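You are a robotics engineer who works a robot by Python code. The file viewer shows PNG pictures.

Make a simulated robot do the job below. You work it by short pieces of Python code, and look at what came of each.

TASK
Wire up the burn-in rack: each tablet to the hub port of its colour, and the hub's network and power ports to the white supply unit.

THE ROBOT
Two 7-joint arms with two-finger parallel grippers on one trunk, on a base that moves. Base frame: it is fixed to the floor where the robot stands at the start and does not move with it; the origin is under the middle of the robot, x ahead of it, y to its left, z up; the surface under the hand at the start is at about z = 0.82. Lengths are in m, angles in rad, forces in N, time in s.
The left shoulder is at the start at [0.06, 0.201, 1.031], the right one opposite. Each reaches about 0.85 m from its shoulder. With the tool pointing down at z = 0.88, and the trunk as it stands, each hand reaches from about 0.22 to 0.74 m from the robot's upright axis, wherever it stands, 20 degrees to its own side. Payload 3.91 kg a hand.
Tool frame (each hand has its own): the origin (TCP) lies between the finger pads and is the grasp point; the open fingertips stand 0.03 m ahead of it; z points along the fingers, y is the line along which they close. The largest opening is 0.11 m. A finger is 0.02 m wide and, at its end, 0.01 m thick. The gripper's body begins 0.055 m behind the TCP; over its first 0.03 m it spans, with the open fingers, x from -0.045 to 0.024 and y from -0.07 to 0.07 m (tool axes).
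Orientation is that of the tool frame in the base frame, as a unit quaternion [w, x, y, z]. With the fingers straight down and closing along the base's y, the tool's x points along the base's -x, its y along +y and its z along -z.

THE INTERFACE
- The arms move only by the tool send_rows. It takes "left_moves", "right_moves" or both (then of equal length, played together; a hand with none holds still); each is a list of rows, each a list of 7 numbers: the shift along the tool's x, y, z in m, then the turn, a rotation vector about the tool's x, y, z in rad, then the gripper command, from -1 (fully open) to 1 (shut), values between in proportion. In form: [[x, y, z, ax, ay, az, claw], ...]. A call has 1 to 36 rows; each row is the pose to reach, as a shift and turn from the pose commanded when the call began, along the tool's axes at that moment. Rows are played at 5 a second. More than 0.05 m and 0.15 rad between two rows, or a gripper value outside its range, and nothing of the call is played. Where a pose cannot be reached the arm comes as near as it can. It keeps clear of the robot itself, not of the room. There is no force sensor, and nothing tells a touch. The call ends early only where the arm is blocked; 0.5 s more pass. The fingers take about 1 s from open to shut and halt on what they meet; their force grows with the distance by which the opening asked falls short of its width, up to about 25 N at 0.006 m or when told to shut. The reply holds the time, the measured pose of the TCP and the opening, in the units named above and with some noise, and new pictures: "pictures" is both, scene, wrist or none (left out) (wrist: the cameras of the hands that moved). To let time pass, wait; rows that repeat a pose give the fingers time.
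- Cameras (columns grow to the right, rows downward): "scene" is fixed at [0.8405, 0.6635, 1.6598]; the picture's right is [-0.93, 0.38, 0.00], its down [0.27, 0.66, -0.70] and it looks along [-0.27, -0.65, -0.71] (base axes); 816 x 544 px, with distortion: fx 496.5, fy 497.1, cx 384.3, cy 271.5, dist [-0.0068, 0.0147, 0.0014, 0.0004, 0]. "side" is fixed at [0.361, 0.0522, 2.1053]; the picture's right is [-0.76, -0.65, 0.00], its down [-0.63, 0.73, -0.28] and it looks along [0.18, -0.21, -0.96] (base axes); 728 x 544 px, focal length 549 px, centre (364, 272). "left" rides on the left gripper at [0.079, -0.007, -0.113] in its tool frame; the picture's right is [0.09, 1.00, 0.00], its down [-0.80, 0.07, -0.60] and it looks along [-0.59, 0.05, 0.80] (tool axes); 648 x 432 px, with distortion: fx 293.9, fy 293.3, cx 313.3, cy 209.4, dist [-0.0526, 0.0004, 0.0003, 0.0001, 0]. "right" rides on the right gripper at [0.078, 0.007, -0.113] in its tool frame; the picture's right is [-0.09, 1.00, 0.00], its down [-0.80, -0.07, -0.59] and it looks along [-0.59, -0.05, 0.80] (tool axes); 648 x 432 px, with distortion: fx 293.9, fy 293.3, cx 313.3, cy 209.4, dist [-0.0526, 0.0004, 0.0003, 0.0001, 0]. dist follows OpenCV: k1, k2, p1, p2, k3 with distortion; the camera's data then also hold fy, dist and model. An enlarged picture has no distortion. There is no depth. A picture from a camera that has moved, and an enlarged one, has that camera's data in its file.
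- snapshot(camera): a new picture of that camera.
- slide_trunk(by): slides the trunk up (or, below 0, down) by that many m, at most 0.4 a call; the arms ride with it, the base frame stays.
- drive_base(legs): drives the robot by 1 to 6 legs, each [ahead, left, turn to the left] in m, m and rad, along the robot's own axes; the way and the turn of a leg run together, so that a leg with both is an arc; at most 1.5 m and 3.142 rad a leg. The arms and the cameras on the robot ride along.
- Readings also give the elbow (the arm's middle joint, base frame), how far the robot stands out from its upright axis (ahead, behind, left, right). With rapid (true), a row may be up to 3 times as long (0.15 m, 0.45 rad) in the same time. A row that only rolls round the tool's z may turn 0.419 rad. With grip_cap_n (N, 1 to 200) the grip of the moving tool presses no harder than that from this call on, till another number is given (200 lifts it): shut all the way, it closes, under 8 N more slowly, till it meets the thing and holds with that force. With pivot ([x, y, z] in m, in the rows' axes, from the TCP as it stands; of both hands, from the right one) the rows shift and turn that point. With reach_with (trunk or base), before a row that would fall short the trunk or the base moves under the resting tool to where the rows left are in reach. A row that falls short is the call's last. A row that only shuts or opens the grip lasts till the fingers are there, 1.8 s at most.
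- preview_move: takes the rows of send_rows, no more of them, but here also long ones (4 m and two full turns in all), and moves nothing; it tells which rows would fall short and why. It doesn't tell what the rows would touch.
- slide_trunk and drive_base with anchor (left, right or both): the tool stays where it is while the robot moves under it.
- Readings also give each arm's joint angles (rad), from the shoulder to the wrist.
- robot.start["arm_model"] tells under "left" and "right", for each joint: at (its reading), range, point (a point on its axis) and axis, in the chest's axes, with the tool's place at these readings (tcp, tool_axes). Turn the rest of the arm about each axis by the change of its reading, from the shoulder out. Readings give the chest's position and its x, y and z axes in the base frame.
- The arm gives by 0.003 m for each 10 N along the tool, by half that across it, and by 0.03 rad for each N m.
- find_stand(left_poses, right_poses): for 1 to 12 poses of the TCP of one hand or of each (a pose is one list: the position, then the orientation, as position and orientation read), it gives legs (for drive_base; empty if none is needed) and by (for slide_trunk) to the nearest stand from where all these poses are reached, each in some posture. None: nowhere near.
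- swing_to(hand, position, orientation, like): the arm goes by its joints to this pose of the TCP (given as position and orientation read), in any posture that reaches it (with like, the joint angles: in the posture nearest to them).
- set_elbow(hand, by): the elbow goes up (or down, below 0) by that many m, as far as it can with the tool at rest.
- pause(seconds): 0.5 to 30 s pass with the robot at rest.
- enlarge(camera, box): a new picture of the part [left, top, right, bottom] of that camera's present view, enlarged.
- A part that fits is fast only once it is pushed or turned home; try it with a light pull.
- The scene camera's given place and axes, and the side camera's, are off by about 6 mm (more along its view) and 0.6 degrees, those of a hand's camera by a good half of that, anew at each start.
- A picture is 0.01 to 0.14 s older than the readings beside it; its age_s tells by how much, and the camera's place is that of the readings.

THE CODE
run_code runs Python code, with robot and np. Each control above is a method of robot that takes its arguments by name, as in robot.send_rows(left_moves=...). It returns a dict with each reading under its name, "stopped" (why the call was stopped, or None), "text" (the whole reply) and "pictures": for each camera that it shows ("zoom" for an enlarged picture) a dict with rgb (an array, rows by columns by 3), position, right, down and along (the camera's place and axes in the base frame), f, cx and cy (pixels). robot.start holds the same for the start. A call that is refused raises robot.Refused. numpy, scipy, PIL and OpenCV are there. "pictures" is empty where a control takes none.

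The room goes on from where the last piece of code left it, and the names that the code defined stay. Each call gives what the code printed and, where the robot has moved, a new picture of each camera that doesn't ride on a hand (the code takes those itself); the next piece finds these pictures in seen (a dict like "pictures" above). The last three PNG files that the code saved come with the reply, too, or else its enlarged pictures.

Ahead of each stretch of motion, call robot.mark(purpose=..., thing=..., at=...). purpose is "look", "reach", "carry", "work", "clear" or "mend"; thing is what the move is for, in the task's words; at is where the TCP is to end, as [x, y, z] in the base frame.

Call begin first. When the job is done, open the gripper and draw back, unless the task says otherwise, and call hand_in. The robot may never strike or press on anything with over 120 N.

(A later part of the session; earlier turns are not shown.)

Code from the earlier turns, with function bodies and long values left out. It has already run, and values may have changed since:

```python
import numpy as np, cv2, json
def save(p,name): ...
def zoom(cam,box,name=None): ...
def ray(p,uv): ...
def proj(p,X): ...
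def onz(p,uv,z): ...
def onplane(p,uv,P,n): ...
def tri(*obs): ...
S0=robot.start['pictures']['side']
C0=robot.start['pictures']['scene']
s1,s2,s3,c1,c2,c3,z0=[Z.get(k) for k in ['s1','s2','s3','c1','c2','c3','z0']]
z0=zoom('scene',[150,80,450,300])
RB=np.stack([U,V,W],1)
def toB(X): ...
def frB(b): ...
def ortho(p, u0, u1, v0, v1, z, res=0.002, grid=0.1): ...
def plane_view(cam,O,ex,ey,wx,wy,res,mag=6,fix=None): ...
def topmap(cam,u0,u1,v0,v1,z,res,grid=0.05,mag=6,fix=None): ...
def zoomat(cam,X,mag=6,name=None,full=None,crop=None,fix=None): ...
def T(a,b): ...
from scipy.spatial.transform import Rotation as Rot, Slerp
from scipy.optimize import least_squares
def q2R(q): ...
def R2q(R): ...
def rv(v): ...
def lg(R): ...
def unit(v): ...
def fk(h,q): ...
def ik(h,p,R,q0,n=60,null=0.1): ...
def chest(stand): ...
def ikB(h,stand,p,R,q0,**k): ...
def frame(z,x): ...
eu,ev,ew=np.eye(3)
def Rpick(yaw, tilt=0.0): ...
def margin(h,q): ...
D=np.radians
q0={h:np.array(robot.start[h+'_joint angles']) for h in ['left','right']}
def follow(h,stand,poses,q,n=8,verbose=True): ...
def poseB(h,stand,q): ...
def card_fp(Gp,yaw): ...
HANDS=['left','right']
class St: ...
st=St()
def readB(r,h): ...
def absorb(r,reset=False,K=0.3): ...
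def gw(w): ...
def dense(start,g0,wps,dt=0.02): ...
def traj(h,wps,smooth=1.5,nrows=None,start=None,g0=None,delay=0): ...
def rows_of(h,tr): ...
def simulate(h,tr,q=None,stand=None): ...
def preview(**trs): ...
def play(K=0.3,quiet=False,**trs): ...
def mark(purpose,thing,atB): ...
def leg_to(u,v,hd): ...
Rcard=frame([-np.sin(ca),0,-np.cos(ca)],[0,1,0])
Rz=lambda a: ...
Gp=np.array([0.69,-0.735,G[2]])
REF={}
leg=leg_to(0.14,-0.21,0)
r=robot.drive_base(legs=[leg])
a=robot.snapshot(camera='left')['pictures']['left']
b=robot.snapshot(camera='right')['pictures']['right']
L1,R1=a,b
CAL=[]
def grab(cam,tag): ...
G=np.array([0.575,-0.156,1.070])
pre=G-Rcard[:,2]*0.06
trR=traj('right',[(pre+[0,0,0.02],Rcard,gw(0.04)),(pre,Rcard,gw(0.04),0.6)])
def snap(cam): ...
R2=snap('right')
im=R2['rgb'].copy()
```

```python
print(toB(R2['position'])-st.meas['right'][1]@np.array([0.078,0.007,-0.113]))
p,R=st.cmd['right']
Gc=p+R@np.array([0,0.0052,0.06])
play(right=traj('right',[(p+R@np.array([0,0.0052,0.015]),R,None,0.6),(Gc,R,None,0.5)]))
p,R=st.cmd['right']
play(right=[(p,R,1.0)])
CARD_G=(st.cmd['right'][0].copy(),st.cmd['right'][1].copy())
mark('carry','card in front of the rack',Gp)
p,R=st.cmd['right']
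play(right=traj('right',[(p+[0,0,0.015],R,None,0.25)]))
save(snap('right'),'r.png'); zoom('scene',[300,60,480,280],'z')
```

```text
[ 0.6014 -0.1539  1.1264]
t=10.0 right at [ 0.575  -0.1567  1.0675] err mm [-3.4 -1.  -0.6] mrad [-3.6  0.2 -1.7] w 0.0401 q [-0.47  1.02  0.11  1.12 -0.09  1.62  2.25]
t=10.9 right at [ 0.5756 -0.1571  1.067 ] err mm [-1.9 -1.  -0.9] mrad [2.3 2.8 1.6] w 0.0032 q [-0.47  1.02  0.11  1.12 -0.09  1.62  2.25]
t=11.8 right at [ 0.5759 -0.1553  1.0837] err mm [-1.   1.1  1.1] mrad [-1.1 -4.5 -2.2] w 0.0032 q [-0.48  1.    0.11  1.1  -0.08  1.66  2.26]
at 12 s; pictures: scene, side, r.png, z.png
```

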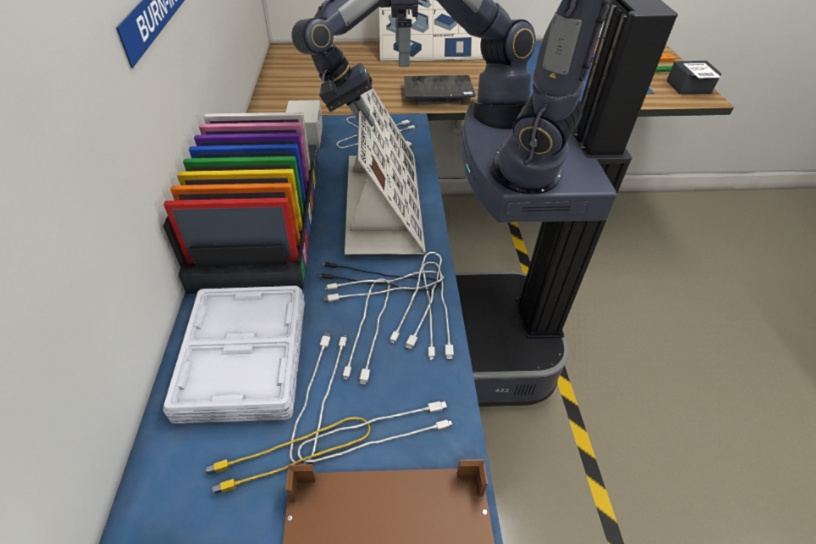

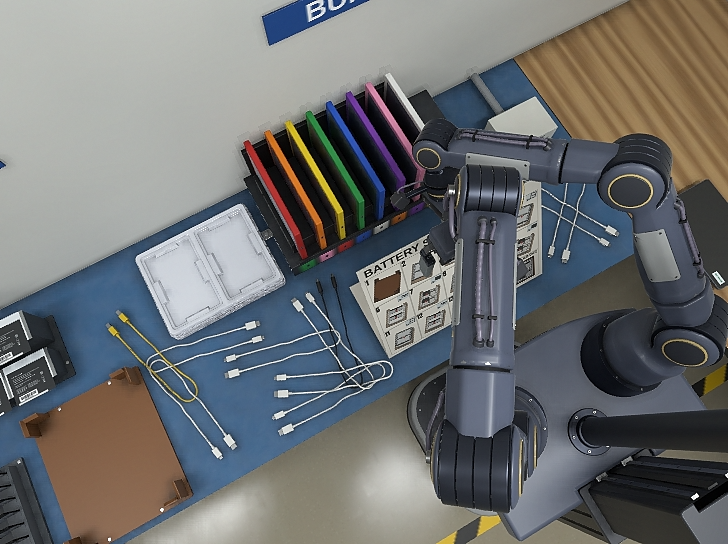

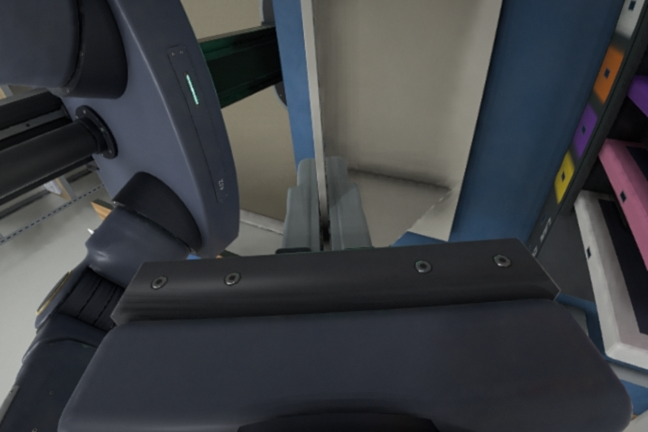

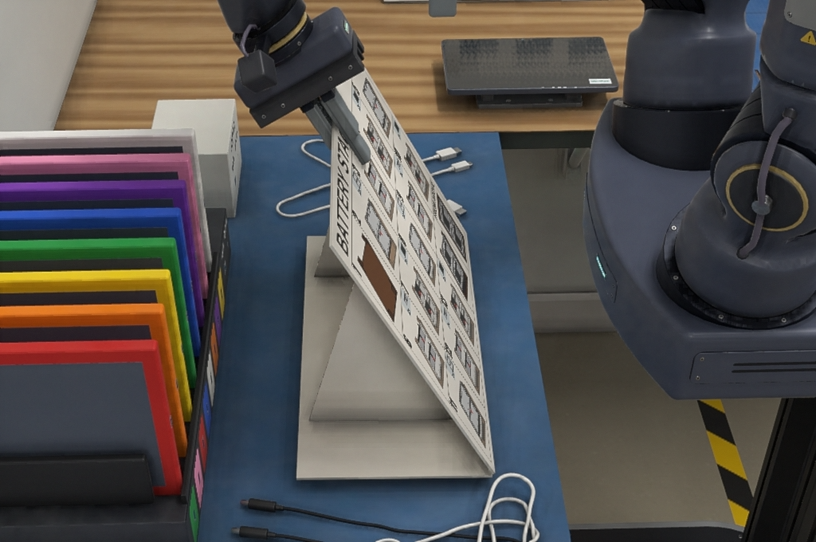

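```python
p,R=st.cmd['right']; z0c=p[2]-0.015
CARD_G=(p-[0,0,0.015],R.copy())
Gp=np.array([0.69,-0.735,z0c])
carry=[(p+[0,0,0.045],R,None,0.6),(np.array([0.565,-0.36,z0c+0.11]),Rz(5)@R,None,0.75),(np.array([0.605,-0.56,z0c+0.13]),Rz(35)@R,None,0.75),(Gp+[-0.02,0.01,0.11],Rz(80)@R,None,0.75),(Gp+[0,0,0.04],Rz(90)@R,None,0.6),(Gp+[0,0,0.008],Rz(90)@R,None,0.35)]
tr=traj('right',carry,smooth=2); print(simulate('right',tr),preview(right=tr))
mark('carry','card in front of the rack',Gp)
play(right=tr)
save(snap('right'),'r.png'); zoom('scene',[230,0,450,160],'z')
```

```text
{'rows': 30, 'err': np.float64(0.0), 'margin': np.float64(0.14), 'dq': np.float64(0.17), 'q': array([ 0.05,  0.75, -0.55,  1.13, -0.49,  1.01, -0.2 ])} every row is in reach
t=18.9 right at [ 0.6915 -0.7358  1.0762] err mm [ 1.5 -0.8  0.2] mrad [ 5.3 -0.3  0.9] w 0.0032 q [ 0.4   0.7   0.12  1.12 -0.97  1.2   0.  ]
at 19 s; pictures: scene, side, r.png, z.png
```

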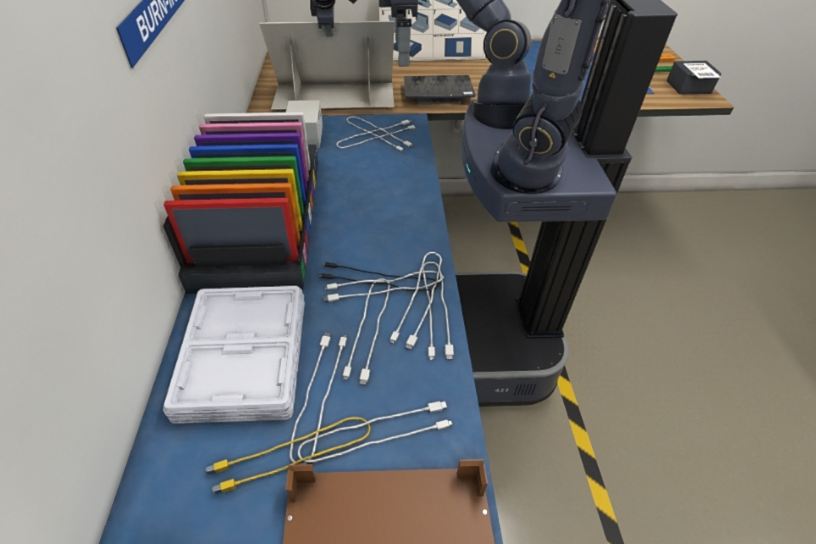

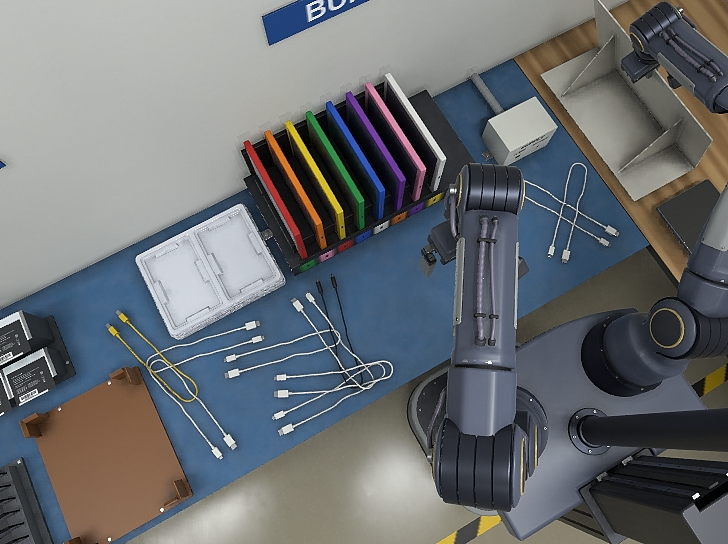

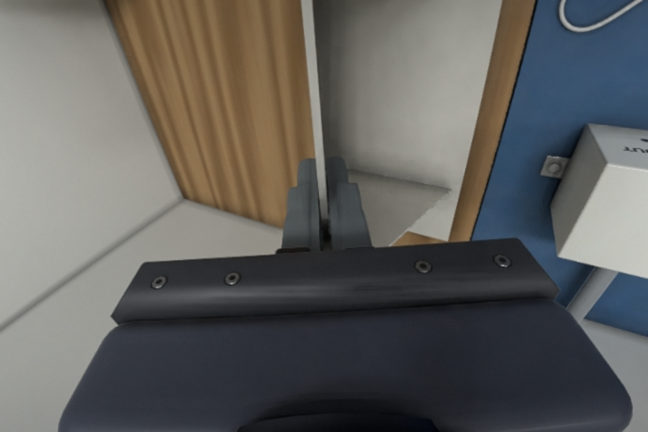

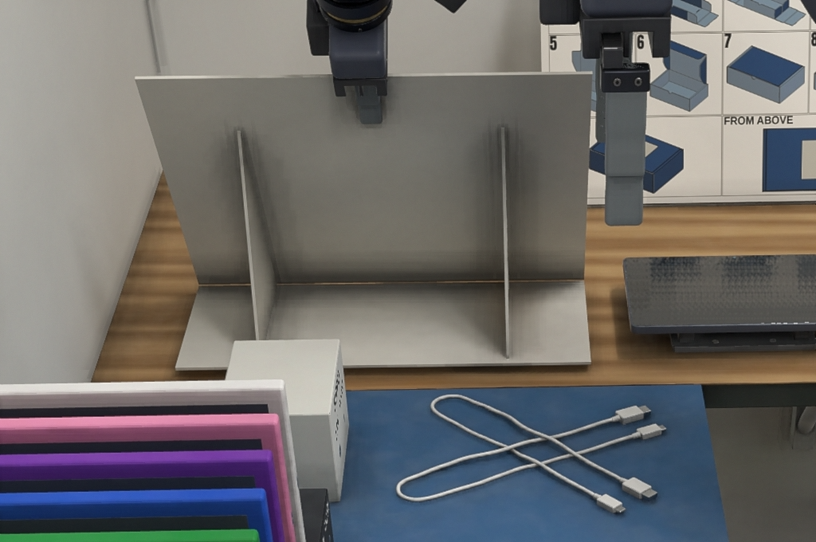

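```python
TAU=D(30); ZT=0.822
def pose_mul(A,B): return (A[0]+A[1]@B[0],A[1]@B[1])
def pose_inv(A): return (-A[1].T@A[0],A[1].T)
# plug frame: origin at the middle of the body's front face; x = axis to the tip, y = wide way, z = thin way (up when it lies flat)
def hand1_in_plug(ac=0.001,tipz=-0.0025):   # picker, from +z, camera on the cable side
    R=frame([0,0,-1],[-1,0,0]); return (np.array([ac,0,tipz+0.03]),R)
def hand2_in_plug(up,ac=-0.019,d=0.009,tau=TAU):     # taker, from the side up*y, leaning back
    z=np.array([np.sin(tau),-up*np.cos(tau),0]); x=np.array([-np.cos(tau),-up*np.sin(tau),0])
    return (np.array([ac,0,0])+(d-0.03)*z,frame(z,x))
def plug_upright(p,side):  # side=+1: the picker is on the left (plug z = +v), -1: on the right
    z=side*ev; return (np.array(p,float),np.stack([eu,np.cross(z,eu),z],1))
def up_of(side): return float(np.cross(side*ev,eu)[2])
def flat(u,v,yaw,z=None): return (np.array([u,v,ZT+0.004 if z is None else z]),rv([0,0,yaw]))
def turnpath(P0,P1,yaw0,side,n=5,lift=0.03,hz=None):
    """plug poses from lying flat at P0 (yaw0, unwrapped) to upright at P1 pointing +u"""
    out=[]
    for s in np.linspace(0,1,n+1):
        p=P0+(P1-P0)*s; z0=P0[2]+lift; p[2]=z0+(P1[2]-z0)*min(1,s*1.6)
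        roll=-side*np.pi/2*np.clip((s-0.15)/0.85,0,1)
        out.append((p,rv([0,0,yaw0*(1-s)])@rv([roll,0,0])))
    return out
for stand in [st.stand,(0.14,-0.21,0,1.03)]:
  for (u,v,yaw,vp) in [(0.437,-0.444,136,-0.186),(0.434,-0.589,-155,-0.236),(0.434,-0.589,205,-0.236)]:
    h1=hand1_in_plug(); H=plug_upright([0.60,vp,0.925],-1); PL=flat(u,v,D(yaw))
    print(np.round(stand,2),yaw)
    pk=pose_mul(PL,h1)
    mid=pose_mul(flat(u+0.05,v,D(yaw/2),1.05),h1)
    q,_,_=follow('right',stand,[poseB('right',stand,q0['right']),mid,pk],q0['right'],verbose=False); print('   pick q',np.round(q,2))
    q,e,m=follow('right',stand,[pose_mul(x,h1) for x in turnpath(PL[0],H[0],D(yaw),-1)],q,n=4,verbose=False); print('   hand-over q',np.round(q,2),round(e,4),round(m,2),ikB('right',stand,*pose_mul(H,h1),q)[2][3])
  h2=hand2_in_plug(up_of(-1))
  follow('left',stand,[poseB('left',stand,q0['left']),pose_mul(H,h2),pose_mul(plug_upright([0.7155,vp,0.85],-1),h2)],q0['left'])
print(np.allclose(turnpath(PL[0],H[0],D(yaw),-1)[-1][1],H[1]))
```

```text
[ 0.14 -0.21  0.    1.14] 136
   pick q [ 0.1   0.78 -0.14  2.34 -1.75  0.25 -0.83]
   hand-over q [ 0.61  1.4   0.55  1.58  0.74  0.9  -1.02] 0.0 0.32 [ 0.4731 -0.6123  1.1335]
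[ 0.14 -0.21  0.    1.14] -155
   pick q [ 0.37  0.66 -0.39  2.17 -0.32  0.14  2.37]
   hand-over q [-0.02  1.31 -0.44  1.57 -1.64 -1.67  1.82] 0.0001 0.11 [ 0.5253 -0.4414  1.2267]
[ 0.14 -0.21  0.    1.14] 205
   pick q [ 1.29  0.78  0.73  2.17 -1.54  0.73 -2.95]
   hand-over q [ 0.86  1.47  0.78  1.57  0.32  0.89 -0.73] 0.0 0.26 [ 0.4202 -0.6642  1.0875]
   left [ 0.57  -0.236  0.943] q [-1.08  1.01 -0.52  2.   -1.29  0.17  1.99] err 0.0000 margin 0.55 elbow [ 0.33 -0.19  1.4 ]
   left [ 0.686 -0.236  0.868] q [-0.7   1.25 -0.37  1.59 -1.26  0.22  1.75] err 0.0000 margin 0.55 elbow [ 0.44 -0.17  1.32]
[ 0.14 -0.21  0.    1.03] 136
   pick q [ 0.2   0.33  0.12  2.38 -0.8   0.55 -1.74]
   hand-over q [ 0.43  1.03  0.43  1.76  1.06  1.02 -1.03] 0.0 0.33 [ 0.4634 -0.583   1.1517]
[ 0.14 -0.21  0.    1.03] -155
   pick q [ 0.41  0.25 -0.2   2.2  -0.47  0.54  2.49]
   hand-over q [ 0.76  1.13  0.76  1.74 -2.51 -0.92  2.39] 0.0513 0.01 [ 0.4202 -0.6584  1.0944]
[ 0.14 -0.21  0.    1.03] 205
   pick q [ 1.68  1.18  1.69  2.2  -1.49  1.62 -2.99]
   hand-over q [ 0.58  1.01  0.49  1.74  0.9   1.06 -0.93] 0.0001 0.2 [ 0.4388 -0.6201  1.1444]
   left [ 0.57  -0.236  0.943] q [-0.85  0.64 -0.15  1.96 -1.01  0.61  1.51] err 0.0000 margin 0.51 elbow [ 0.33 -0.06  1.34]
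   left [ 0.686 -0.236  0.868] q [-0.63  0.95 -0.16  1.63 -1.03  0.48  1.37] err 0.0000 margin 0.51 elbow [ 0.42 -0.09  1.27]
True
at 19 s; pictures: none, as the robot has not moved
```

```python
def follow2(h,stand,poses,q,n=4):
    wm=9;we=0;j6=9;dq=0;ez=9
    for (pa,Ra),(pb,Rb) in zip(poses[:-1],poses[1:]):
        for s in np.linspace(0,1,n+1)[1:]:
            qn,e,pts=ikB(h,stand,np.array(pa)+(np.array(pb)-pa)*s,rv(lg(Rb@Ra.T)*s)@Ra,q,n=20)
            dq+=np.abs(qn-q).max(); q=qn; wm=min(wm,margin(h,q)); we=max(we,e); j6=min(j6,q[5]); ez=min(ez,pts[3][2])
    return q,'err %.3f marg %.2f j6min %.2f travel %.1f elbz %.2f q %s'%(we,wm,j6,dq,ez,np.round(q,1))
for stand in [(0.14,-0.21,0,0.95),(0.14,-0.21,0,0.87),(0.06,-0.21,0,1.0),(0.06,-0.21,0,0.92),(0.06,-0.3,0,0.92)]:
  print(stand)
  for (u,v,yaw,vp) in [(0.437,-0.444,136,-0.186),(0.434,-0.589,-155,-0.236)]:
    h1=hand1_in_plug(); H=plug_upright([0.60,vp,0.925],-1); PL=flat(u,v,D(yaw)); pk=pose_mul(PL,h1)
    mid=pose_mul(flat(u+0.05,v,D(yaw/2),0.95),h1)
    q,s=follow2('right',stand,[poseB('right',stand,q0['right']),mid,pk],q0['right']); print('   pick',s)
    q,s=follow2('right',stand,[pose_mul(x,h1) for x in turnpath(PL[0],H[0],D(yaw),-1)],q); print('   pass',s)
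  h2=hand2_in_plug(up_of(-1))
  print('   left',follow2('left',stand,[poseB('left',stand,q0['left']),pose_mul(H,h2),pose_mul(plug_upright([0.7155,vp,0.85],-1),h2)],q0['left'])[1])
```

```text
(0.14, -0.21, 0, 0.95)
   pick err 0.000 marg 0.34 j6min 0.84 travel 2.3 elbz 1.27 q [ 0.2  0.1  0.2  2.3 -0.5  0.8 -2. ]
   pass err 0.000 marg 0.34 j6min 1.01 travel 2.4 elbz 1.14 q [ 0.3  0.8  0.4  1.8  1.2  1.1 -0.9]
   pick err 0.000 marg 0.49 j6min 0.84 travel 2.1 elbz 1.27 q [ 0.4  0.  -0.1  2.1 -0.4  0.8  2.5]
   pass err 0.000 marg 0.06 j6min 0.13 travel 3.7 elbz 0.96 q [-2.2 -1.3 -1.9  1.8  0.1  0.8 -0.2]
   left err 0.000 marg 0.59 j6min 0.67 travel 1.2 elbz 1.22 q [-0.6  0.8 -0.1  1.6 -0.9  0.7  1.2]
(0.14, -0.21, 0, 0.87)
   pick err 0.000 marg 0.43 j6min 1.15 travel 2.4 elbz 1.19 q [ 0.  -0.1  0.2  2.2 -0.4  1.1 -2.1]
   pass err 0.000 marg 0.16 j6min 1.07 travel 2.5 elbz 1.10 q [ 0.3  0.6  0.5  1.8  1.1  1.1 -0.7]
   pick err 0.000 marg 0.43 j6min 1.13 travel 2.1 elbz 1.19 q [ 0.4 -0.1 -0.   2.  -0.4  1.1  2.4]
   pass err 0.000 marg 0.03 j6min 0.42 travel 3.8 elbz 0.93 q [-2.2 -1.1 -1.8  1.8  0.2  0.8 -0. ]
   left err 0.000 marg 0.53 j6min 0.86 travel 0.9 elbz 1.16 q [-0.6  0.7 -0.   1.5 -0.8  0.9  1. ]
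(0.06, -0.21, 0, 1.0)
   pick err 0.000 marg 0.53 j6min 0.80 travel 2.1 elbz 1.28 q [ 0.3  0.4  0.4  2.1 -0.7  0.8 -1.8]
   pass err 0.000 marg 0.25 j6min 0.94 travel 2.3 elbz 1.10 q [ 0.4  1.1  0.6  1.4  0.8  1.  -0.7]
   pick err 0.000 marg 0.53 j6min 0.73 travel 2.2 elbz 1.29 q [ 0.2  0.3 -0.3  1.9 -0.3  0.7  2.5]
   pass err 0.000 marg 0.32 j6min -0.03 travel 3.6 elbz 0.86 q [ 0.8  1.7  1.6  1.4 -0.6  1.   0.2]
   left err 0.000 marg 0.63 j6min 0.63 travel 1.4 elbz 1.21 q [-0.5  1.  -0.1  1.3 -0.8  0.6  1. ]
(0.06, -0.21, 0, 0.92)
   pick err 0.000 marg 0.46 j6min 1.02 travel 2.3 elbz 1.22 q [ 0.3  0.2  0.4  2.  -0.5  1.  -2. ]
   pass err 0.000 marg 0.08 j6min 1.02 travel 2.5 elbz 1.06 q [ 0.4  1.   0.6  1.5  0.9  1.  -0.5]
   pick err 0.000 marg 0.46 j6min 0.99 travel 2.2 elbz 1.23 q [ 0.2  0.2 -0.2  1.9 -0.4  1.   2.5]
   pass err 0.000 marg 0.51 j6min 0.28 travel 4.0 elbz 1.11 q [ 0.3  0.8  0.2  1.5  1.1  1.3 -0.7]
   left err 0.000 marg 0.57 j6min 0.81 travel 1.1 elbz 1.16 q [-0.5  0.9 -0.   1.2 -0.7  0.8  0.9]
(0.06, -0.3, 0, 0.92)
   pick err 0.000 marg 0.46 j6min 1.06 travel 1.9 elbz 1.21 q [ 0.2  0.4  0.6  2.  -0.6  1.1 -1.6]
   pass err 0.000 marg 0.16 j6min 0.82 travel 2.5 elbz 1.04 q [ 0.3  1.1  0.7  1.4  0.9  0.8 -0.5]
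   pick err 0.000 marg 0.20 j6min 0.97 travel 2.5 elbz 1.23 q [-0.   0.2 -0.2  2.  -0.4  1.   2.8]
   pass err 0.000 marg 0.27 j6min 0.04 travel 3.4 elbz 0.84 q [ 0.6  1.6  1.6  1.5 -0.6  0.8  0.4]
   left err 0.000 marg 0.57 j6min 0.69 travel 1.2 elbz 1.18 q [-0.4  0.8 -0.1  1.4 -0.7  0.7  0.7]
at 19 s; pictures: none, as the robot has not moved
```

```python
from scipy.spatial import ConvexHull
from scipy import ndimage as ndi
import itertools
def camB(p):
    """camera of a picture, in the bench frame"""
    return dict(C=toB(np.array(p['position'])),R=Rot.from_matrix(RB.T@np.array([p['right'],p['down'],p['along']]).T).as_matrix(),f=p['f'],cx=p['cx'],cy=p['cy'],rgb=p['rgb'])
def pj(c,X):
    x=(np.atleast_2d(X)-c['C'])@c['R']; return np.stack([c['f']*x[:,0]/x[:,2]+c['cx'],c['f']*x[:,1]/x[:,2]+c['cy']],1)
def rayB(c,uv):
    d=c['R']@np.array([(uv[0]-c['cx'])/c['f'],(uv[1]-c['cy'])/c['f'],1.]); return c['C'],unit(d)
def hit(c,uv,ax,val):
    o,d=rayB(c,uv); return o+d*(val-o[ax])/d[ax]
_sph=np.array([unit(v) for v in itertools.product([0,0.41,1],repeat=3) if max(v)==1])
def rbox(lo,hi,r):
    lo=np.array(lo)+r; hi=np.array(hi)-r; out=[]
    for s in itertools.product([-1,1],repeat=3):
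        s=np.array(s); out.append(np.where(s>0,hi,lo)+_sph*s*r)
    return np.vstack(out)
def ring(x,r,n=32): t=np.arange(n)*2*np.pi/n; return np.stack([np.full(n,x),r*np.cos(t),r*np.sin(t)],1)
def make_plug(L,w,t,sl,sw,sth,r=0.001,ch=0.0008,rl=0.008):
    shell=np.array([[x,sy*sw/2,sz*hz] for x,hz in [(0,sth/2),(sl-1.5*ch,sth/2),(sl,sth/2-ch)] for sy in (-1,1) for sz in (-1,1)])
    return dict(L=L,w=w,t=t,sl=sl,sw=sw,st=sth,parts=[('body',rbox([-L,-w/2,-t/2],[0,w/2,t/2],r)),('shell',shell)],
        boxes={'body':([-L,-w/2,-t/2],[0,w/2,t/2]),'shell':([0,-sw/2,-sth/2],[sl,sw/2,sth/2]),'relief':([-L-rl-0.01,-0.003,-0.003],[-L,0.003,0.003])})
PLUG={'A':make_plug(0.024,0.016,0.008,0.009,0.012,0.0045),'C':make_plug(0.022,0.012,0.007,0.0065,0.0083,0.0025,ch=0.0005)}
def blocked(C,X,pose,lo,hi,grow=0.,short=0.0):
    o=pose[1].T@(C-pose[0]); x=(X-pose[0])@pose[1]; d=x-o; L=np.linalg.norm(d,axis=1); d=d/L[:,None]; d[np.abs(d)<1e-9]=1e-9
    t1=(np.array(lo)-grow-o)/d; t2=(np.array(hi)+grow-o)/d
    tn=np.minimum(t1,t2).max(1); tf=np.maximum(t1,t2).min(1)
    return (tn<tf)&(tn<L-short)&(tf>0)
def hand_boxes(pose,w):
    out=[]
    for s in (-1,1):
        y=sorted([s*w/2,s*(w/2+0.0105)]); out.append((pose,[-0.0102,y[0],0.008],[0.0102,y[1],0.0302]))
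        y=sorted([s*w/2,s*(w/2+0.016)]); out.append((pose,[-0.0112,y[0],-0.06],[0.0112,y[1],0.012]))
    out.append((pose,[-0.024,-0.055,-0.10],[0.024,0.055,-0.053])); out.append((pose,[-0.045,-0.025,-0.11],[0,0.025,-0.055]))
    return out
def samples(c,model,pose,occ=(),step=5,parts=None):
    """silhouette samples: points in the model frame, image normals, part names"""
    Xs=[];Ns=[];names=[]
    for name,pts in model['parts']:
        if parts and name not in parts: continue
        uv=pj(c,pts@pose[1].T+pose[0]); hv=ConvexHull(uv).vertices; cen=uv[hv].mean(0); X=[];N=[]
        for i,j in zip(hv,np.roll(hv,-1)):
            e=uv[j]-uv[i]; l=np.linalg.norm(e)
            if l<model.get('minlen',6): continue
            n=np.array([e[1],-e[0]])/l
            if np.dot(n,uv[i]-cen)<0: n=-n
            k=max(1,int(l/step))
            for s in (np.arange(k)+0.5)/k: X.append(pts[i]+(pts[j]-pts[i])*s); N.append(n)
        if not X: continue
        X=np.array(X);N=np.array(N); Xw=X@pose[1].T+pose[0]; bad=np.zeros(len(X),bool)
        for k,(lo,hi) in model['boxes'].items():
            if k!=name: bad|=blocked(c['C'],Xw,pose,lo,hi,0.0004,0.0)&~((name=='body')&(k=='shell')&((pose[1].T@(c['C']-pose[0]))[0]<0))
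        for ps,lo,hi in occ: bad|=blocked(c['C'],Xw,ps,lo,hi,0.0003,0.0)
        q=pj(c,Xw); h,w=c['rgb'].shape[:2]; bad|=(q[:,0]<4)|(q[:,0]>w-5)|(q[:,1]<4)|(q[:,1]>h-5)
        Xs.append(X[~bad]);Ns.append(N[~bad]);names+=[name]*int((~bad).sum())
    if not Xs: return np.zeros((0,3)),np.zeros((0,2)),np.array([])
    return np.vstack(Xs),np.vstack(Ns),np.array(names)
def grads(c):
    if 'gx' not in c:
        im=c['rgb'].astype(np.float32); s=c.get('sig',1.0)
        c['gx']=np.stack([ndi.gaussian_filter(im[...,k],s,order=(0,1)) for k in range(3)],-1); c['gy']=np.stack([ndi.gaussian_filter(im[...,k],s,order=(1,0)) for k in range(3)],-1)
    return c['gx'],c['gy']
def gdir(c,q,N):
    gx,gy=grads(c); mx=q[...,0].astype(np.float32); my=q[...,1].astype(np.float32)
    return cv2.remap(gx,mx,my,cv2.INTER_LINEAR)*N[...,0:1]+cv2.remap(gy,mx,my,cv2.INTER_LINEAR)*N[...,1:2]
def edge_search(c,q,N,Rpx,pol=None):
    ts=np.arange(-Rpx,Rpx+0.01,0.25); T=np.stack([-N[:,1],N[:,0]],1); g=0
    for k in (-1.5,0,1.5): g=g+gdir(c,q[:,None]+T[:,None]*k+N[:,None]*ts[None,:,None],N[:,None])/3
    m=np.linalg.norm(g,axis=2)/np.sqrt(3)
    if pol is not None: m=np.where((g.sum(2)*pol[:,None]<0),m*0.25,m)
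    pk=np.zeros_like(m); pk[:,1:-1]=np.where((m[:,1:-1]>=m[:,:-2])&(m[:,1:-1]>=m[:,2:]),m[:,1:-1],0)
    sc=np.sqrt(pk)*np.exp(-0.5*(ts/(0.8*Rpx))**2); i=sc.argmax(1)
    return ts[i],pk[np.arange(len(i)),i]
def perturb(pose,x,piv=np.array([-0.008,0,0])):
    R=pose[1]@rv(x[3:]); return (pose[0]+pose[1]@(x[:3]+piv)-R@piv,R)
def coarse(c,model,pose,occ=(),rad=0.006,yaws=(-12,-8,-4,0,4,8,12),step=0.0005):
    X,N,nm=samples(c,model,pose,occ,parts=['body']); best=(-1,pose)
    g=np.arange(-rad,rad+1e-9,step); DX,DY=[a.ravel() for a in np.meshgrid(g,g)]
    for yw in yaws:
        ps=perturb(pose,np.array([0,0,0,0,0,D(yw)])); Xw=X@ps[1].T+ps[0]; off=DX[:,None]*pose[1][:,0]+DY[:,None]*pose[1][:,1]
        q=pj(c,(Xw[None]+off[:,None]).reshape(-1,3)).reshape(len(off),len(X),2)
        key='blur%d'%round(1+c['f']/np.linalg.norm(pose[0]-c['C'])*step*0.5)
        if key not in c: c[key]=dict(rgb=c['rgb'],sig=float(key[4:]))
        gg=gdir(c[key],q,N[None]).mean(2)*model.get('pol',-1); s=np.sqrt(np.clip(gg,0,None)).mean(1) if model.get('pol',-1) else 0; i=s.argmax()
        if s[i]>best[0]: best=(s[i],(ps[0]+off[i],ps[1]))
    return best[1]
def fit(cams,model,pose,prior,sig,occ=(),radii=(0.0015,0.001,0.0006,0.0004),wshell=0.6,parts=None):
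    """prior: pose; sig: 6 sigmas in the plug's axes"""
    for Rm in radii:
        data=[]
        for c in cams:
            X,N,nm=samples(c,model,pose,occ,parts=parts)
            if not len(X): continue
            Xw=X@pose[1].T+pose[0]; q=pj(c,Xw); sc=c['f']/np.linalg.norm(pose[0]-c['C'])
            t,m=edge_search(c,q,N,max(2.5,Rm*sc),np.where(nm=='body',model.get('pol',-1),0))
            ok=m>1.5; w=np.minimum(1,m/8)*np.where(nm=='shell',wshell,1)
            data.append((c,X[ok],N[ok],(q+N*t[:,None])[ok],w[ok]))
        def res(x,split=False):
            ps=perturb(pose,x); r=[((pj(c,X@ps[1].T+ps[0])-Q)*N).sum(1)*w/1.5 for c,X,N,Q,w in data if len(X)]
            pv=np.array([-0.008,0,0]); pr=np.r_[prior[1].T@(ps[0]+ps[1]@pv-prior[0]-prior[1]@pv),lg(prior[1].T@ps[1])]/np.array(sig)
            if split: return r
            r=np.concatenate(r) if r else np.zeros(0); r=np.sign(r)*np.sqrt(np.log1p((r/0.7)**2))*0.7
            return np.r_[r,pr]
        s=least_squares(res,np.zeros(6),x_scale=[1e-3]*3+[0.03]*3,diff_step=None); rr=res(s.x,True); pose=perturb(pose,s.x)
    cov=np.linalg.inv(s.jac.T@s.jac)
    return pose,dict(n=[len(r) for r in rr],med=[round(float(np.median(np.abs(r))*1.5),2) for r in rr],sd=np.round(np.sqrt(np.diag(cov))*1e3,2))
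def draw(c,model,pose,occ=(),im=None,col=(255,0,0),parts=None):
    im=c['rgb'].copy() if im is None else im
    X,N,nm=samples(c,model,pose,occ,step=4,parts=parts)
    if len(X):
        for q in pj(c,X@pose[1].T+pose[0]): im[int(round(q[1])),int(round(q[0]))]=col; im[int(round(q[1])),int(round(q[0]))+1]=col
    return im
def crop(im,q,w,h,scale=1):
    x=int(np.clip(q[0]-w/2,0,im.shape[1]-w)); y=int(np.clip(q[1]-h/2,0,im.shape[0]-h)); o=im[y:y+h,x:x+w]
    return cv2.resize(o,None,fx=scale,fy=scale,interpolation=cv2.INTER_CUBIC) if scale!=1 else o
FULL={'side':S0,'scene':C0}
def look(cam,X,mag=6):
    return camB(zoomat(cam,frB(X),mag,full=FULL.get(cam)))
def yaw_of(pose): return np.degrees(np.arctan2(pose[1][1,0],pose[1][0,0]))
tiles=[]
for nm,(u,v,yaw),k in [('K7A',(0.439,-0.443,136),'A'),('K8A',(0.436,-0.589,-155),'A'),('K7C',(0.464,-0.417,136),'C')]:
  row=[]
  for cam in ['side','scene']:
    ps=flat(u,v,D(yaw),0.837); c=look(cam,ps[0]); ps=coarse(c,PLUG[k],ps,rad=0.008)
    ps,info=fit([c],PLUG[k],ps,ps,[0.003,0.003,1e-5,0.01,0.01,0.1]); print(nm,cam,ps[0],round(yaw_of(ps),1),info)
    row.append(crop(draw(c,PLUG[k],ps),pj(c,ps[0]-ps[1][:,0]*0.008)[0],130,110,2.5))
  tiles.append(np.vstack(row))
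save(np.hstack(tiles),'t.png')
```

```text
K7A side [ 0.4372 -0.44    0.837 ] 132.3 {'n': [38], 'med': [0.47], 'sd': array([ 0.29,  0.16,  0.01,  9.94,  9.88, 19.02])}
K7A scene [ 0.4346 -0.4413  0.837 ] 131.8 {'n': [26], 'med': [0.44], 'sd': array([ 0.55,  0.41,  0.01,  9.89,  9.8 , 45.4 ])}
K8A side [ 0.4348 -0.587   0.837 ] -153.2 {'n': [42], 'med': [0.69], 'sd': array([ 0.21,  0.2 ,  0.01,  9.97,  9.92, 23.09])}
K8A scene [ 0.4316 -0.5914  0.837 ] -152.0 {'n': [24], 'med': [0.59], 'sd': array([ 0.54,  0.5 ,  0.01,  9.87,  9.81, 54.74])}
K7C side [ 0.4645 -0.4169  0.837 ] 133.5 {'n': [21], 'med': [0.09], 'sd': array([ 0.54,  0.17,  0.01,  9.97, 10.  , 27.94])}
K7C scene [ 0.4622 -0.4166  0.837 ] 131.5 {'n': [17], 'med': [0.44], 'sd': array([ 0.75,  0.39,  0.01,  9.96,  9.88, 52.1 ])}
at 19 s; pictures: t.png
```

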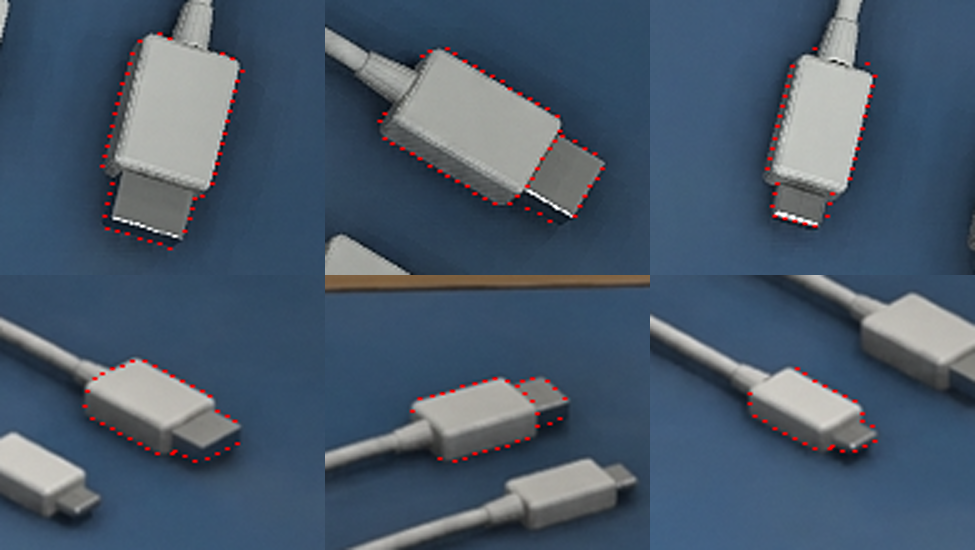

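```python
p,R=st.cmd['right']
play(right=traj('right',[(p-[0,0,0.0085],R,None,0.15)]))
CARD_PARK=(st.cmd['right'][0].copy(),st.cmd['right'][1].copy())
p,R=st.cmd['right']
mark('clear','card in front of the rack',p-R[:,2]*0.07)
play(right=[(p,R,gw(0.03))])
h1=hand1_in_plug(); PL=flat(0.437,-0.443,D(132)); pk=pose_mul(PL,h1)
mid=pose_mul(flat(0.56,-0.55,D(66),1.13),h1)
tr=traj('right',[(p-R[:,2]*0.07,R,None,0.7),(p-R[:,2]*0.07+[-0.015,0.04,0.015],rv([0.12,0,0])@Rz(8)@R),mid,(np.r_[pk[0][:2],1.11],pk[1])])
print(simulate('right',tr),preview(right=tr))
play(right=tr[:4])
mark('reach','USB cable for the purple tablet, hub plug',pk[0])
play(right=tr[4:])
r=robot.slide_trunk(by=-0.21)
for h in HANDS: st.cmd[h]=(st.cmd[h][0]-[0,0,0.21],st.cmd[h][1])
absorb(r); print(st.cmd['right'][0],st.meas['right'][0],st.stand)
R3=snap('right'); save(R3,'r.png')
c=look('right',PL[0],4); ps=coarse(c,PLUG['A'],PL,rad=0.008)
ps,info=fit([c],PLUG['A'],ps,ps,[0.003,0.003,0.004,0.01,0.01,0.1]); print(ps[0],yaw_of(ps),info)
save(draw(c,PLUG['A'],ps),'t.png')
```

```text
t=19.8 right at [ 0.6901 -0.7344  1.0691] err mm [-0.4  0.8  1.6] mrad [-3.5  4.3 -1. ] w 0.0032 q [ 0.39  0.7   0.11  1.13 -0.98  1.18  0.02]
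t=20.6 right at [ 0.6913 -0.7358  1.067 ] err mm [ 0.9 -0.8 -1. ] mrad [-1.3 -3.2 -1.1] w 0.0296 q [ 0.39  0.7   0.11  1.14 -0.98  1.18  0.03]
{'rows': 22, 'err': np.float64(0.0), 'margin': np.float64(0.45), 'dq': np.float64(0.13), 'q': array([ 0.5 , -0.09,  0.6 ,  2.2 , -0.34,  1.07, -2.03])} every row is in reach
t=22.0 right at [ 0.6804 -0.6751  1.1367] err mm [-0.9  1.6 -1.2] mrad [ 2.4 -1.6  2.3] w 0.0296 q [ 0.32  0.55  0.17  1.22 -0.89  1.29 -0.05]
t=26.6 right at [ 0.4368 -0.4412  1.1105] err mm [0.4 1.  0.5] mrad [0.  0.  0.4] w 0.0296 q [ 0.42 -0.09  0.52  2.2  -0.34  1.08 -2.03]
[ 0.4367 -0.4421  0.9002] [ 0.4374 -0.4426  0.9003] (np.float64(0.13934764121710022), np.float64(-0.21296583032784933), np.float64(0.002808267376019847), np.float64(0.9325))
[ 0.4366 -0.4424  0.8204] 132.5265927069781 {'n': [107], 'med': [0.24], 'sd': array([0.21, 0.05, 0.56, 9.37, 9.22, 4.39])}
at 30 s; pictures: scene, side, r.png, t.png
```

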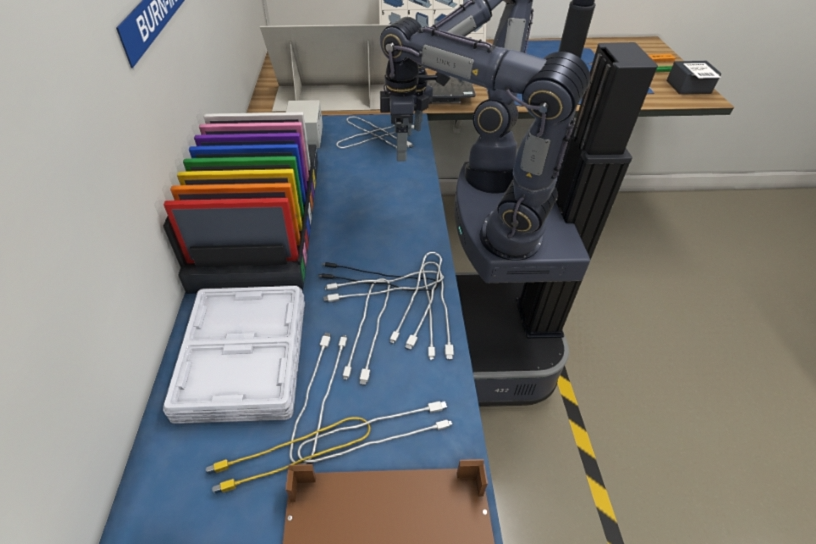

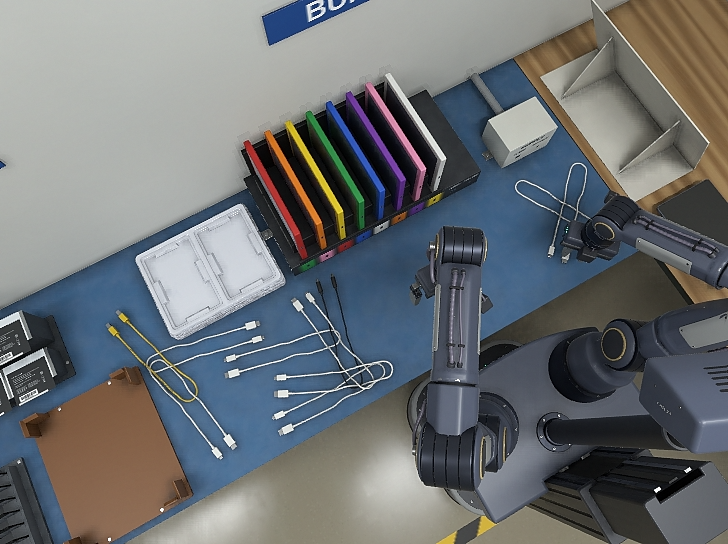

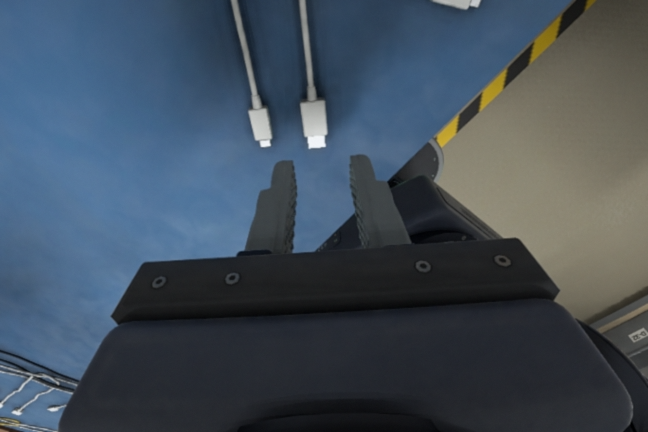

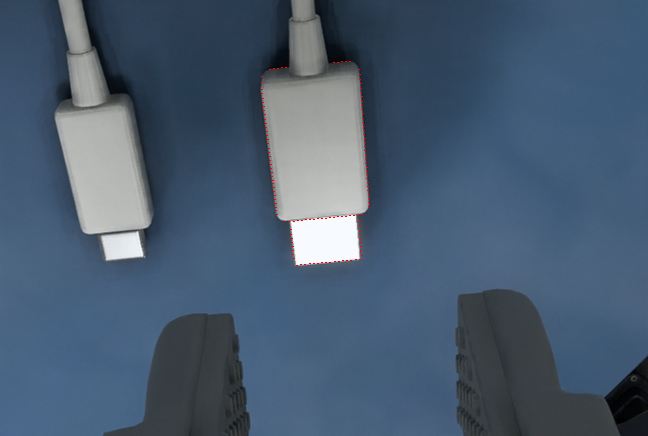

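```python
def gain(im,g=2.2): return np.clip(im.astype(float)*g,0,255).astype(np.uint8)
REF['right_f3']=zoom('right',[268,140,376,212]); REF['right_w3']=st.w['right']
NOM={}
for h,off,rt,dn,al in [('left',[0.079,-0.007,-0.113],None,None,None),('right',[0.078,0.007,-0.113],None,None,None)]:
    Rs=[];ts=[]
    for pic,r in [(robot.start['pictures'][h],robot.start),(snap(h),st.last)]:
        c=camB(pic); p,R=readB(r,h); Rs.append(lg(R.T@c['R'])); ts.append(R.T@(c['C']-p))
    print(h,np.array(ts),np.array(Rs))
    NOM[h]=(np.array(off),rv(np.mean(Rs,0)))
    print(NOM[h][1].T)
def toolcam(p,h,mount=None):
    m=mount or NOM[h]; return dict(C=m[0],R=m[1],f=p['f'],cx=p['cx'],cy=p['cy'],rgb=p['rgb'])
def drawf(p,h,w,mount=None):
    c=toolcam(p,h,mount); im=gain(p['rgb'])
    for s in (-1,1):
        for a,b in [([0.01,s*w/2,0.03],[0.01,s*(w/2+0.01),0.03]),([0.01,s*w/2,0.03],[0.01,s*w/2,-0.02]),([0.01,s*w/2,0.03],[-0.01,s*w/2,0.03]),([-0.01,s*w/2,0.03],[-0.01,s*w/2,-0.02])]:
            q=pj(c,np.array([a,b])); cv2.line(im,tuple(np.round(q[0]).astype(int).tolist()),tuple(np.round(q[1]).astype(int).tolist()),(255,0,0),1)
    return im
save(np.vstack([np.hstack([drawf(REF['right_f1'],'right',0.1099),drawf(REF['right_f2'],'right',0.1099)]),np.hstack([drawf(REF['left_f1'],'left',0.1099),drawf(REF['left_f2'],'left',0.1099)])]),'t.png')
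save(drawf(REF['right_f3'],'right',st.w['right']),'t2.png')
```

```text
left [[ 0.0785 -0.0056 -0.1131]
 [ 0.0798 -0.0057 -0.1127]] [[-0.5164 -0.4723  1.4286]
 [-0.5162 -0.4696  1.4301]]
[[ 0.0872  0.9962 -0.0015]
 [-0.8002  0.0691 -0.5957]
 [-0.5934  0.0532  0.8032]]
right [[ 0.0754  0.008  -0.1145]
 [ 0.0779  0.0063 -0.114 ]] [[-0.4818 -0.5248  1.5972]
 [-0.4798 -0.5286  1.5968]]
[[-0.0883  0.9961  0.0009]
 [-0.8012 -0.0705 -0.5942]
 [-0.5918 -0.0532  0.8043]]
at 30 s; pictures: t.png, t2.png
```

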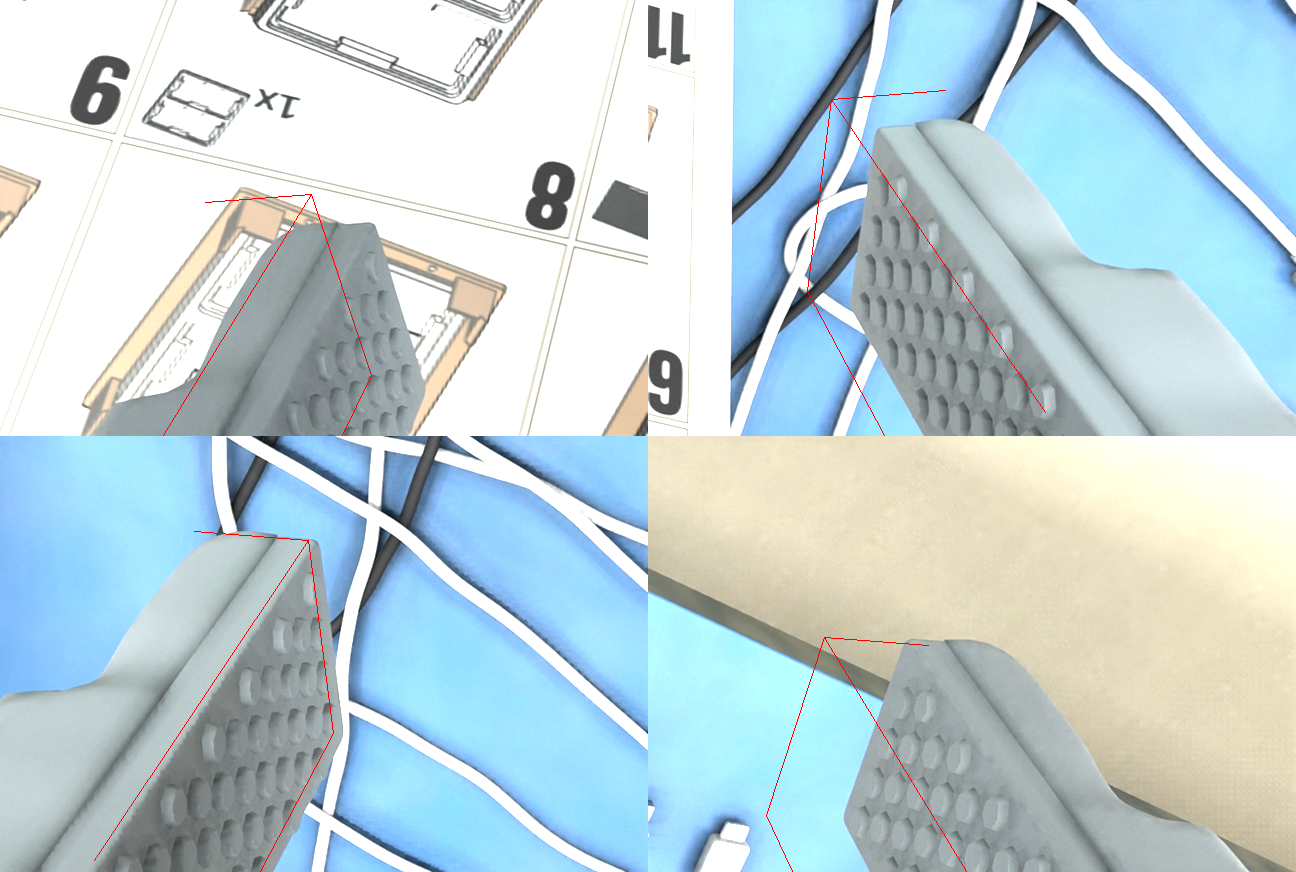

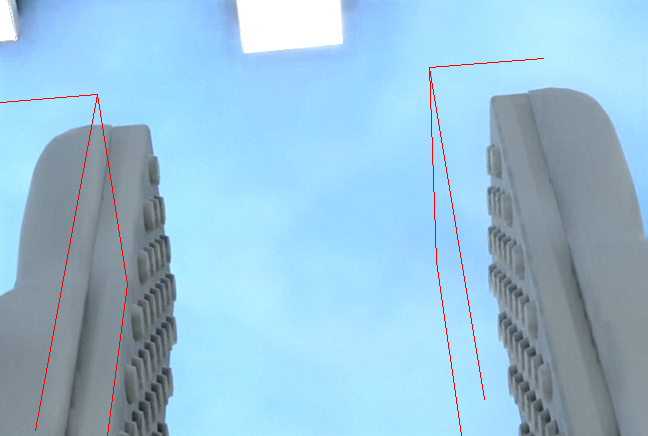

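```python
def tile(im,q,half=30,scale=5,g=2.0):
    x,y=int(q[0])-half,int(q[1])-half; pad=cv2.copyMakeBorder(im,half,half,half,half,cv2.BORDER_REPLICATE)
    o=cv2.resize(gain(pad[y+half:y+3*half,x+half:x+3*half],g),None,fx=scale,fy=scale,interpolation=cv2.INTER_CUBIC)
    c=int((half+0.5)*scale)
    for k in range(-20,21,10):
        cv2.line(o,(c+k*scale,0),(c+k*scale,8),(255,255,0),1); cv2.line(o,(0,c+k*scale),(8,c+k*scale),(255,255,0),1)
    cv2.drawMarker(o,(c,c),(255,0,0),cv2.MARKER_CROSS,14,1); return o
CORN=[('right_f1',(373,223)),('right_f2',(229,129)),('right_f3',(149,126)),('right_f3',(492,96)),('left_f1',(317,104)),('left_f2',(259,204)),('right_f1',(425,390)),('right_f2',(203,320)),('left_f1',(343,300)),('left_f2',(196,387))]
t=[tile(REF[k]['rgb'],q,25,5) for k,q in CORN]
save(np.vstack([np.hstack(t[:5]),np.hstack(t[5:])]),'t.png')
```

```text
at 30 s; pictures: t.png
```

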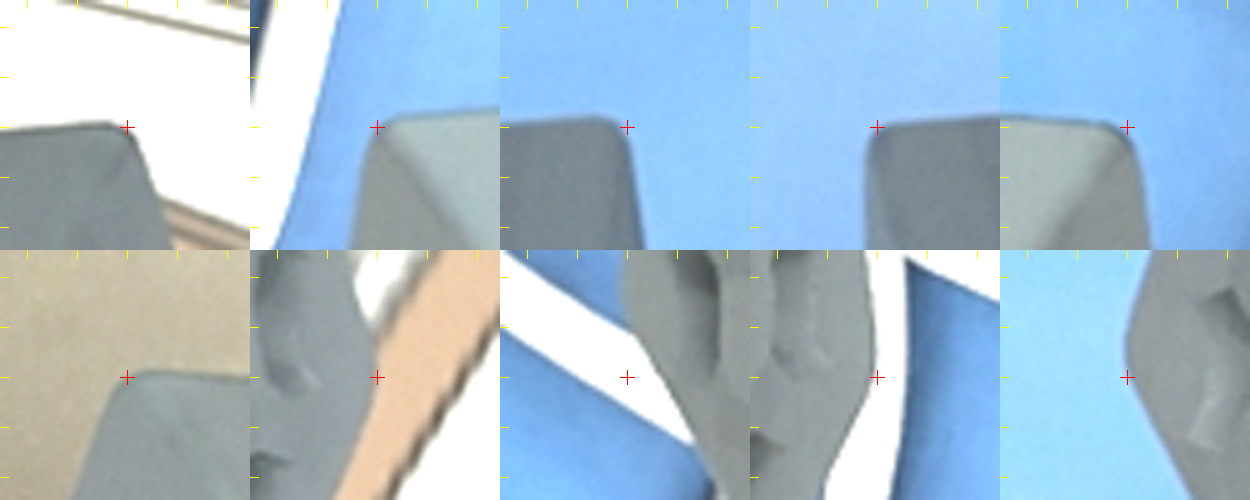

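```python
OBS=[('right','right_f1',-1,0.1099,1,(372.8,221.6),0.7),('right','right_f2',1,0.1099,1,(228.7,127.4),0.7),('right','right_f3',-1,0.0296,1,(148.5,123.4),0.7),('right','right_f3',1,0.0296,1,(489.8,95.9),0.7),
('left','left_f1',-1,0.1099,1,(318,103.6),0.7),('left','left_f2',1,0.1099,1,(258.1,202.2),0.7),
('right','right_f1',-1,0.1099,-1,(425,386),2),('right','right_f2',1,0.1099,-1,(202,302),2),('left','left_f1',-1,0.1099,-1,(342.6,297),2),('left','left_f2',1,0.1099,-1,(195.5,381),2)]
def mounts(x): return {h:(NOM[h][0]+x[6*i:6*i+3],rv(x[6*i+3:6*i+6])@NOM[h][1]) for i,h in enumerate(HANDS)}
def res(x):
    M=mounts(x); r=[]
    for h,k,s,w,sx,q,sg in OBS:
        r+=list((pj(toolcam(REF[k],h,M[h]),[sx*(0.01+x[13]),s*(w/2+x[12]),0.03])[0]-q)/sg)
    return np.r_[r,x[0:3]/0.004,x[3:6]/0.005,x[6:9]/0.004,x[9:12]/0.005,x[12]/0.002,x[13]/0.001]
s=least_squares(res,np.zeros(14),x_scale=1e-3); print(s.x*1e3); print(np.round(s.fun[:20],1)); print(np.sqrt(np.diag(np.linalg.inv(s.jac.T@s.jac)))*1e3)
MNT=mounts(s.x)
def handcam(p,h,pose):
    m=pose_mul(pose,MNT[h]); return dict(C=m[0],R=m[1],f=p['f'],cx=p['cx'],cy=p['cy'],rgb=p['rgb'])
def hlook(h,X,mag=4,pose=None):
    """enlargement of a hand camera about the point X (bench frame), placed by the hand's pose"""
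    pose=pose or st.cmd[h]; m=pose_mul(pose,MNT[h]); x=(np.array(X)-m[0])@m[1]; xn,yn=x[0]/x[2],x[1]/x[2]; s_=1-0.0526*(xn*xn+yn*yn)
    u_,v_=313.3+293.9*xn*s_,209.4+293.3*yn*s_; tw,th=648/mag,432/mag
    a=min(max(u_-tw/2,0),648-tw); b=min(max(v_-th/2,0),432-th)
    return handcam(zoom(h,[a,b,a+tw,b+th]),h,pose)
for mag in (4,6):
    c=hlook('right',PL[0]-PL[1][:,0]*0.005,mag); ps=coarse(c,PLUG['A'],PL,rad=0.008)
    ps,info=fit([c],PLUG['A'],ps,ps,[0.003,0.003,0.004,0.01,0.01,0.1]); print(ps[0],yaw_of(ps),info)
save(draw(c,PLUG['A'],ps),'t.png')
```

```text
[-4.0124 -3.6122  6.1716 -0.2684  1.7611  3.532   4.387  -5.2119 -2.718  -3.1614 -1.5595 -0.5422  0.837  -0.4943]
[ 0.5 -0.3  0.2 -0.1 -0.4  0.  -0.3 -0.2 -0.1  0.1  0.   0.4 -0.3  0.8  0.3  0.7  0.2 -0.4 -0.1 -0.9]
[0.6597 0.802  0.3786 4.1927 4.6621 2.1395 0.7012 0.484  0.4213 2.5169 4.674  1.3938 0.0649 0.0608]
[ 0.4414 -0.4428  0.822 ] 132.5857831486941 {'n': [107], 'med': [0.24], 'sd': array([0.21, 0.05, 0.56, 9.55, 9.23, 4.41])}
[ 0.4414 -0.4428  0.8221] 132.62505701650375 {'n': [158], 'med': [0.27], 'sd': array([0.13, 0.03, 0.33, 8.86, 7.92, 2.63])}
at 30 s; pictures: t.png
```

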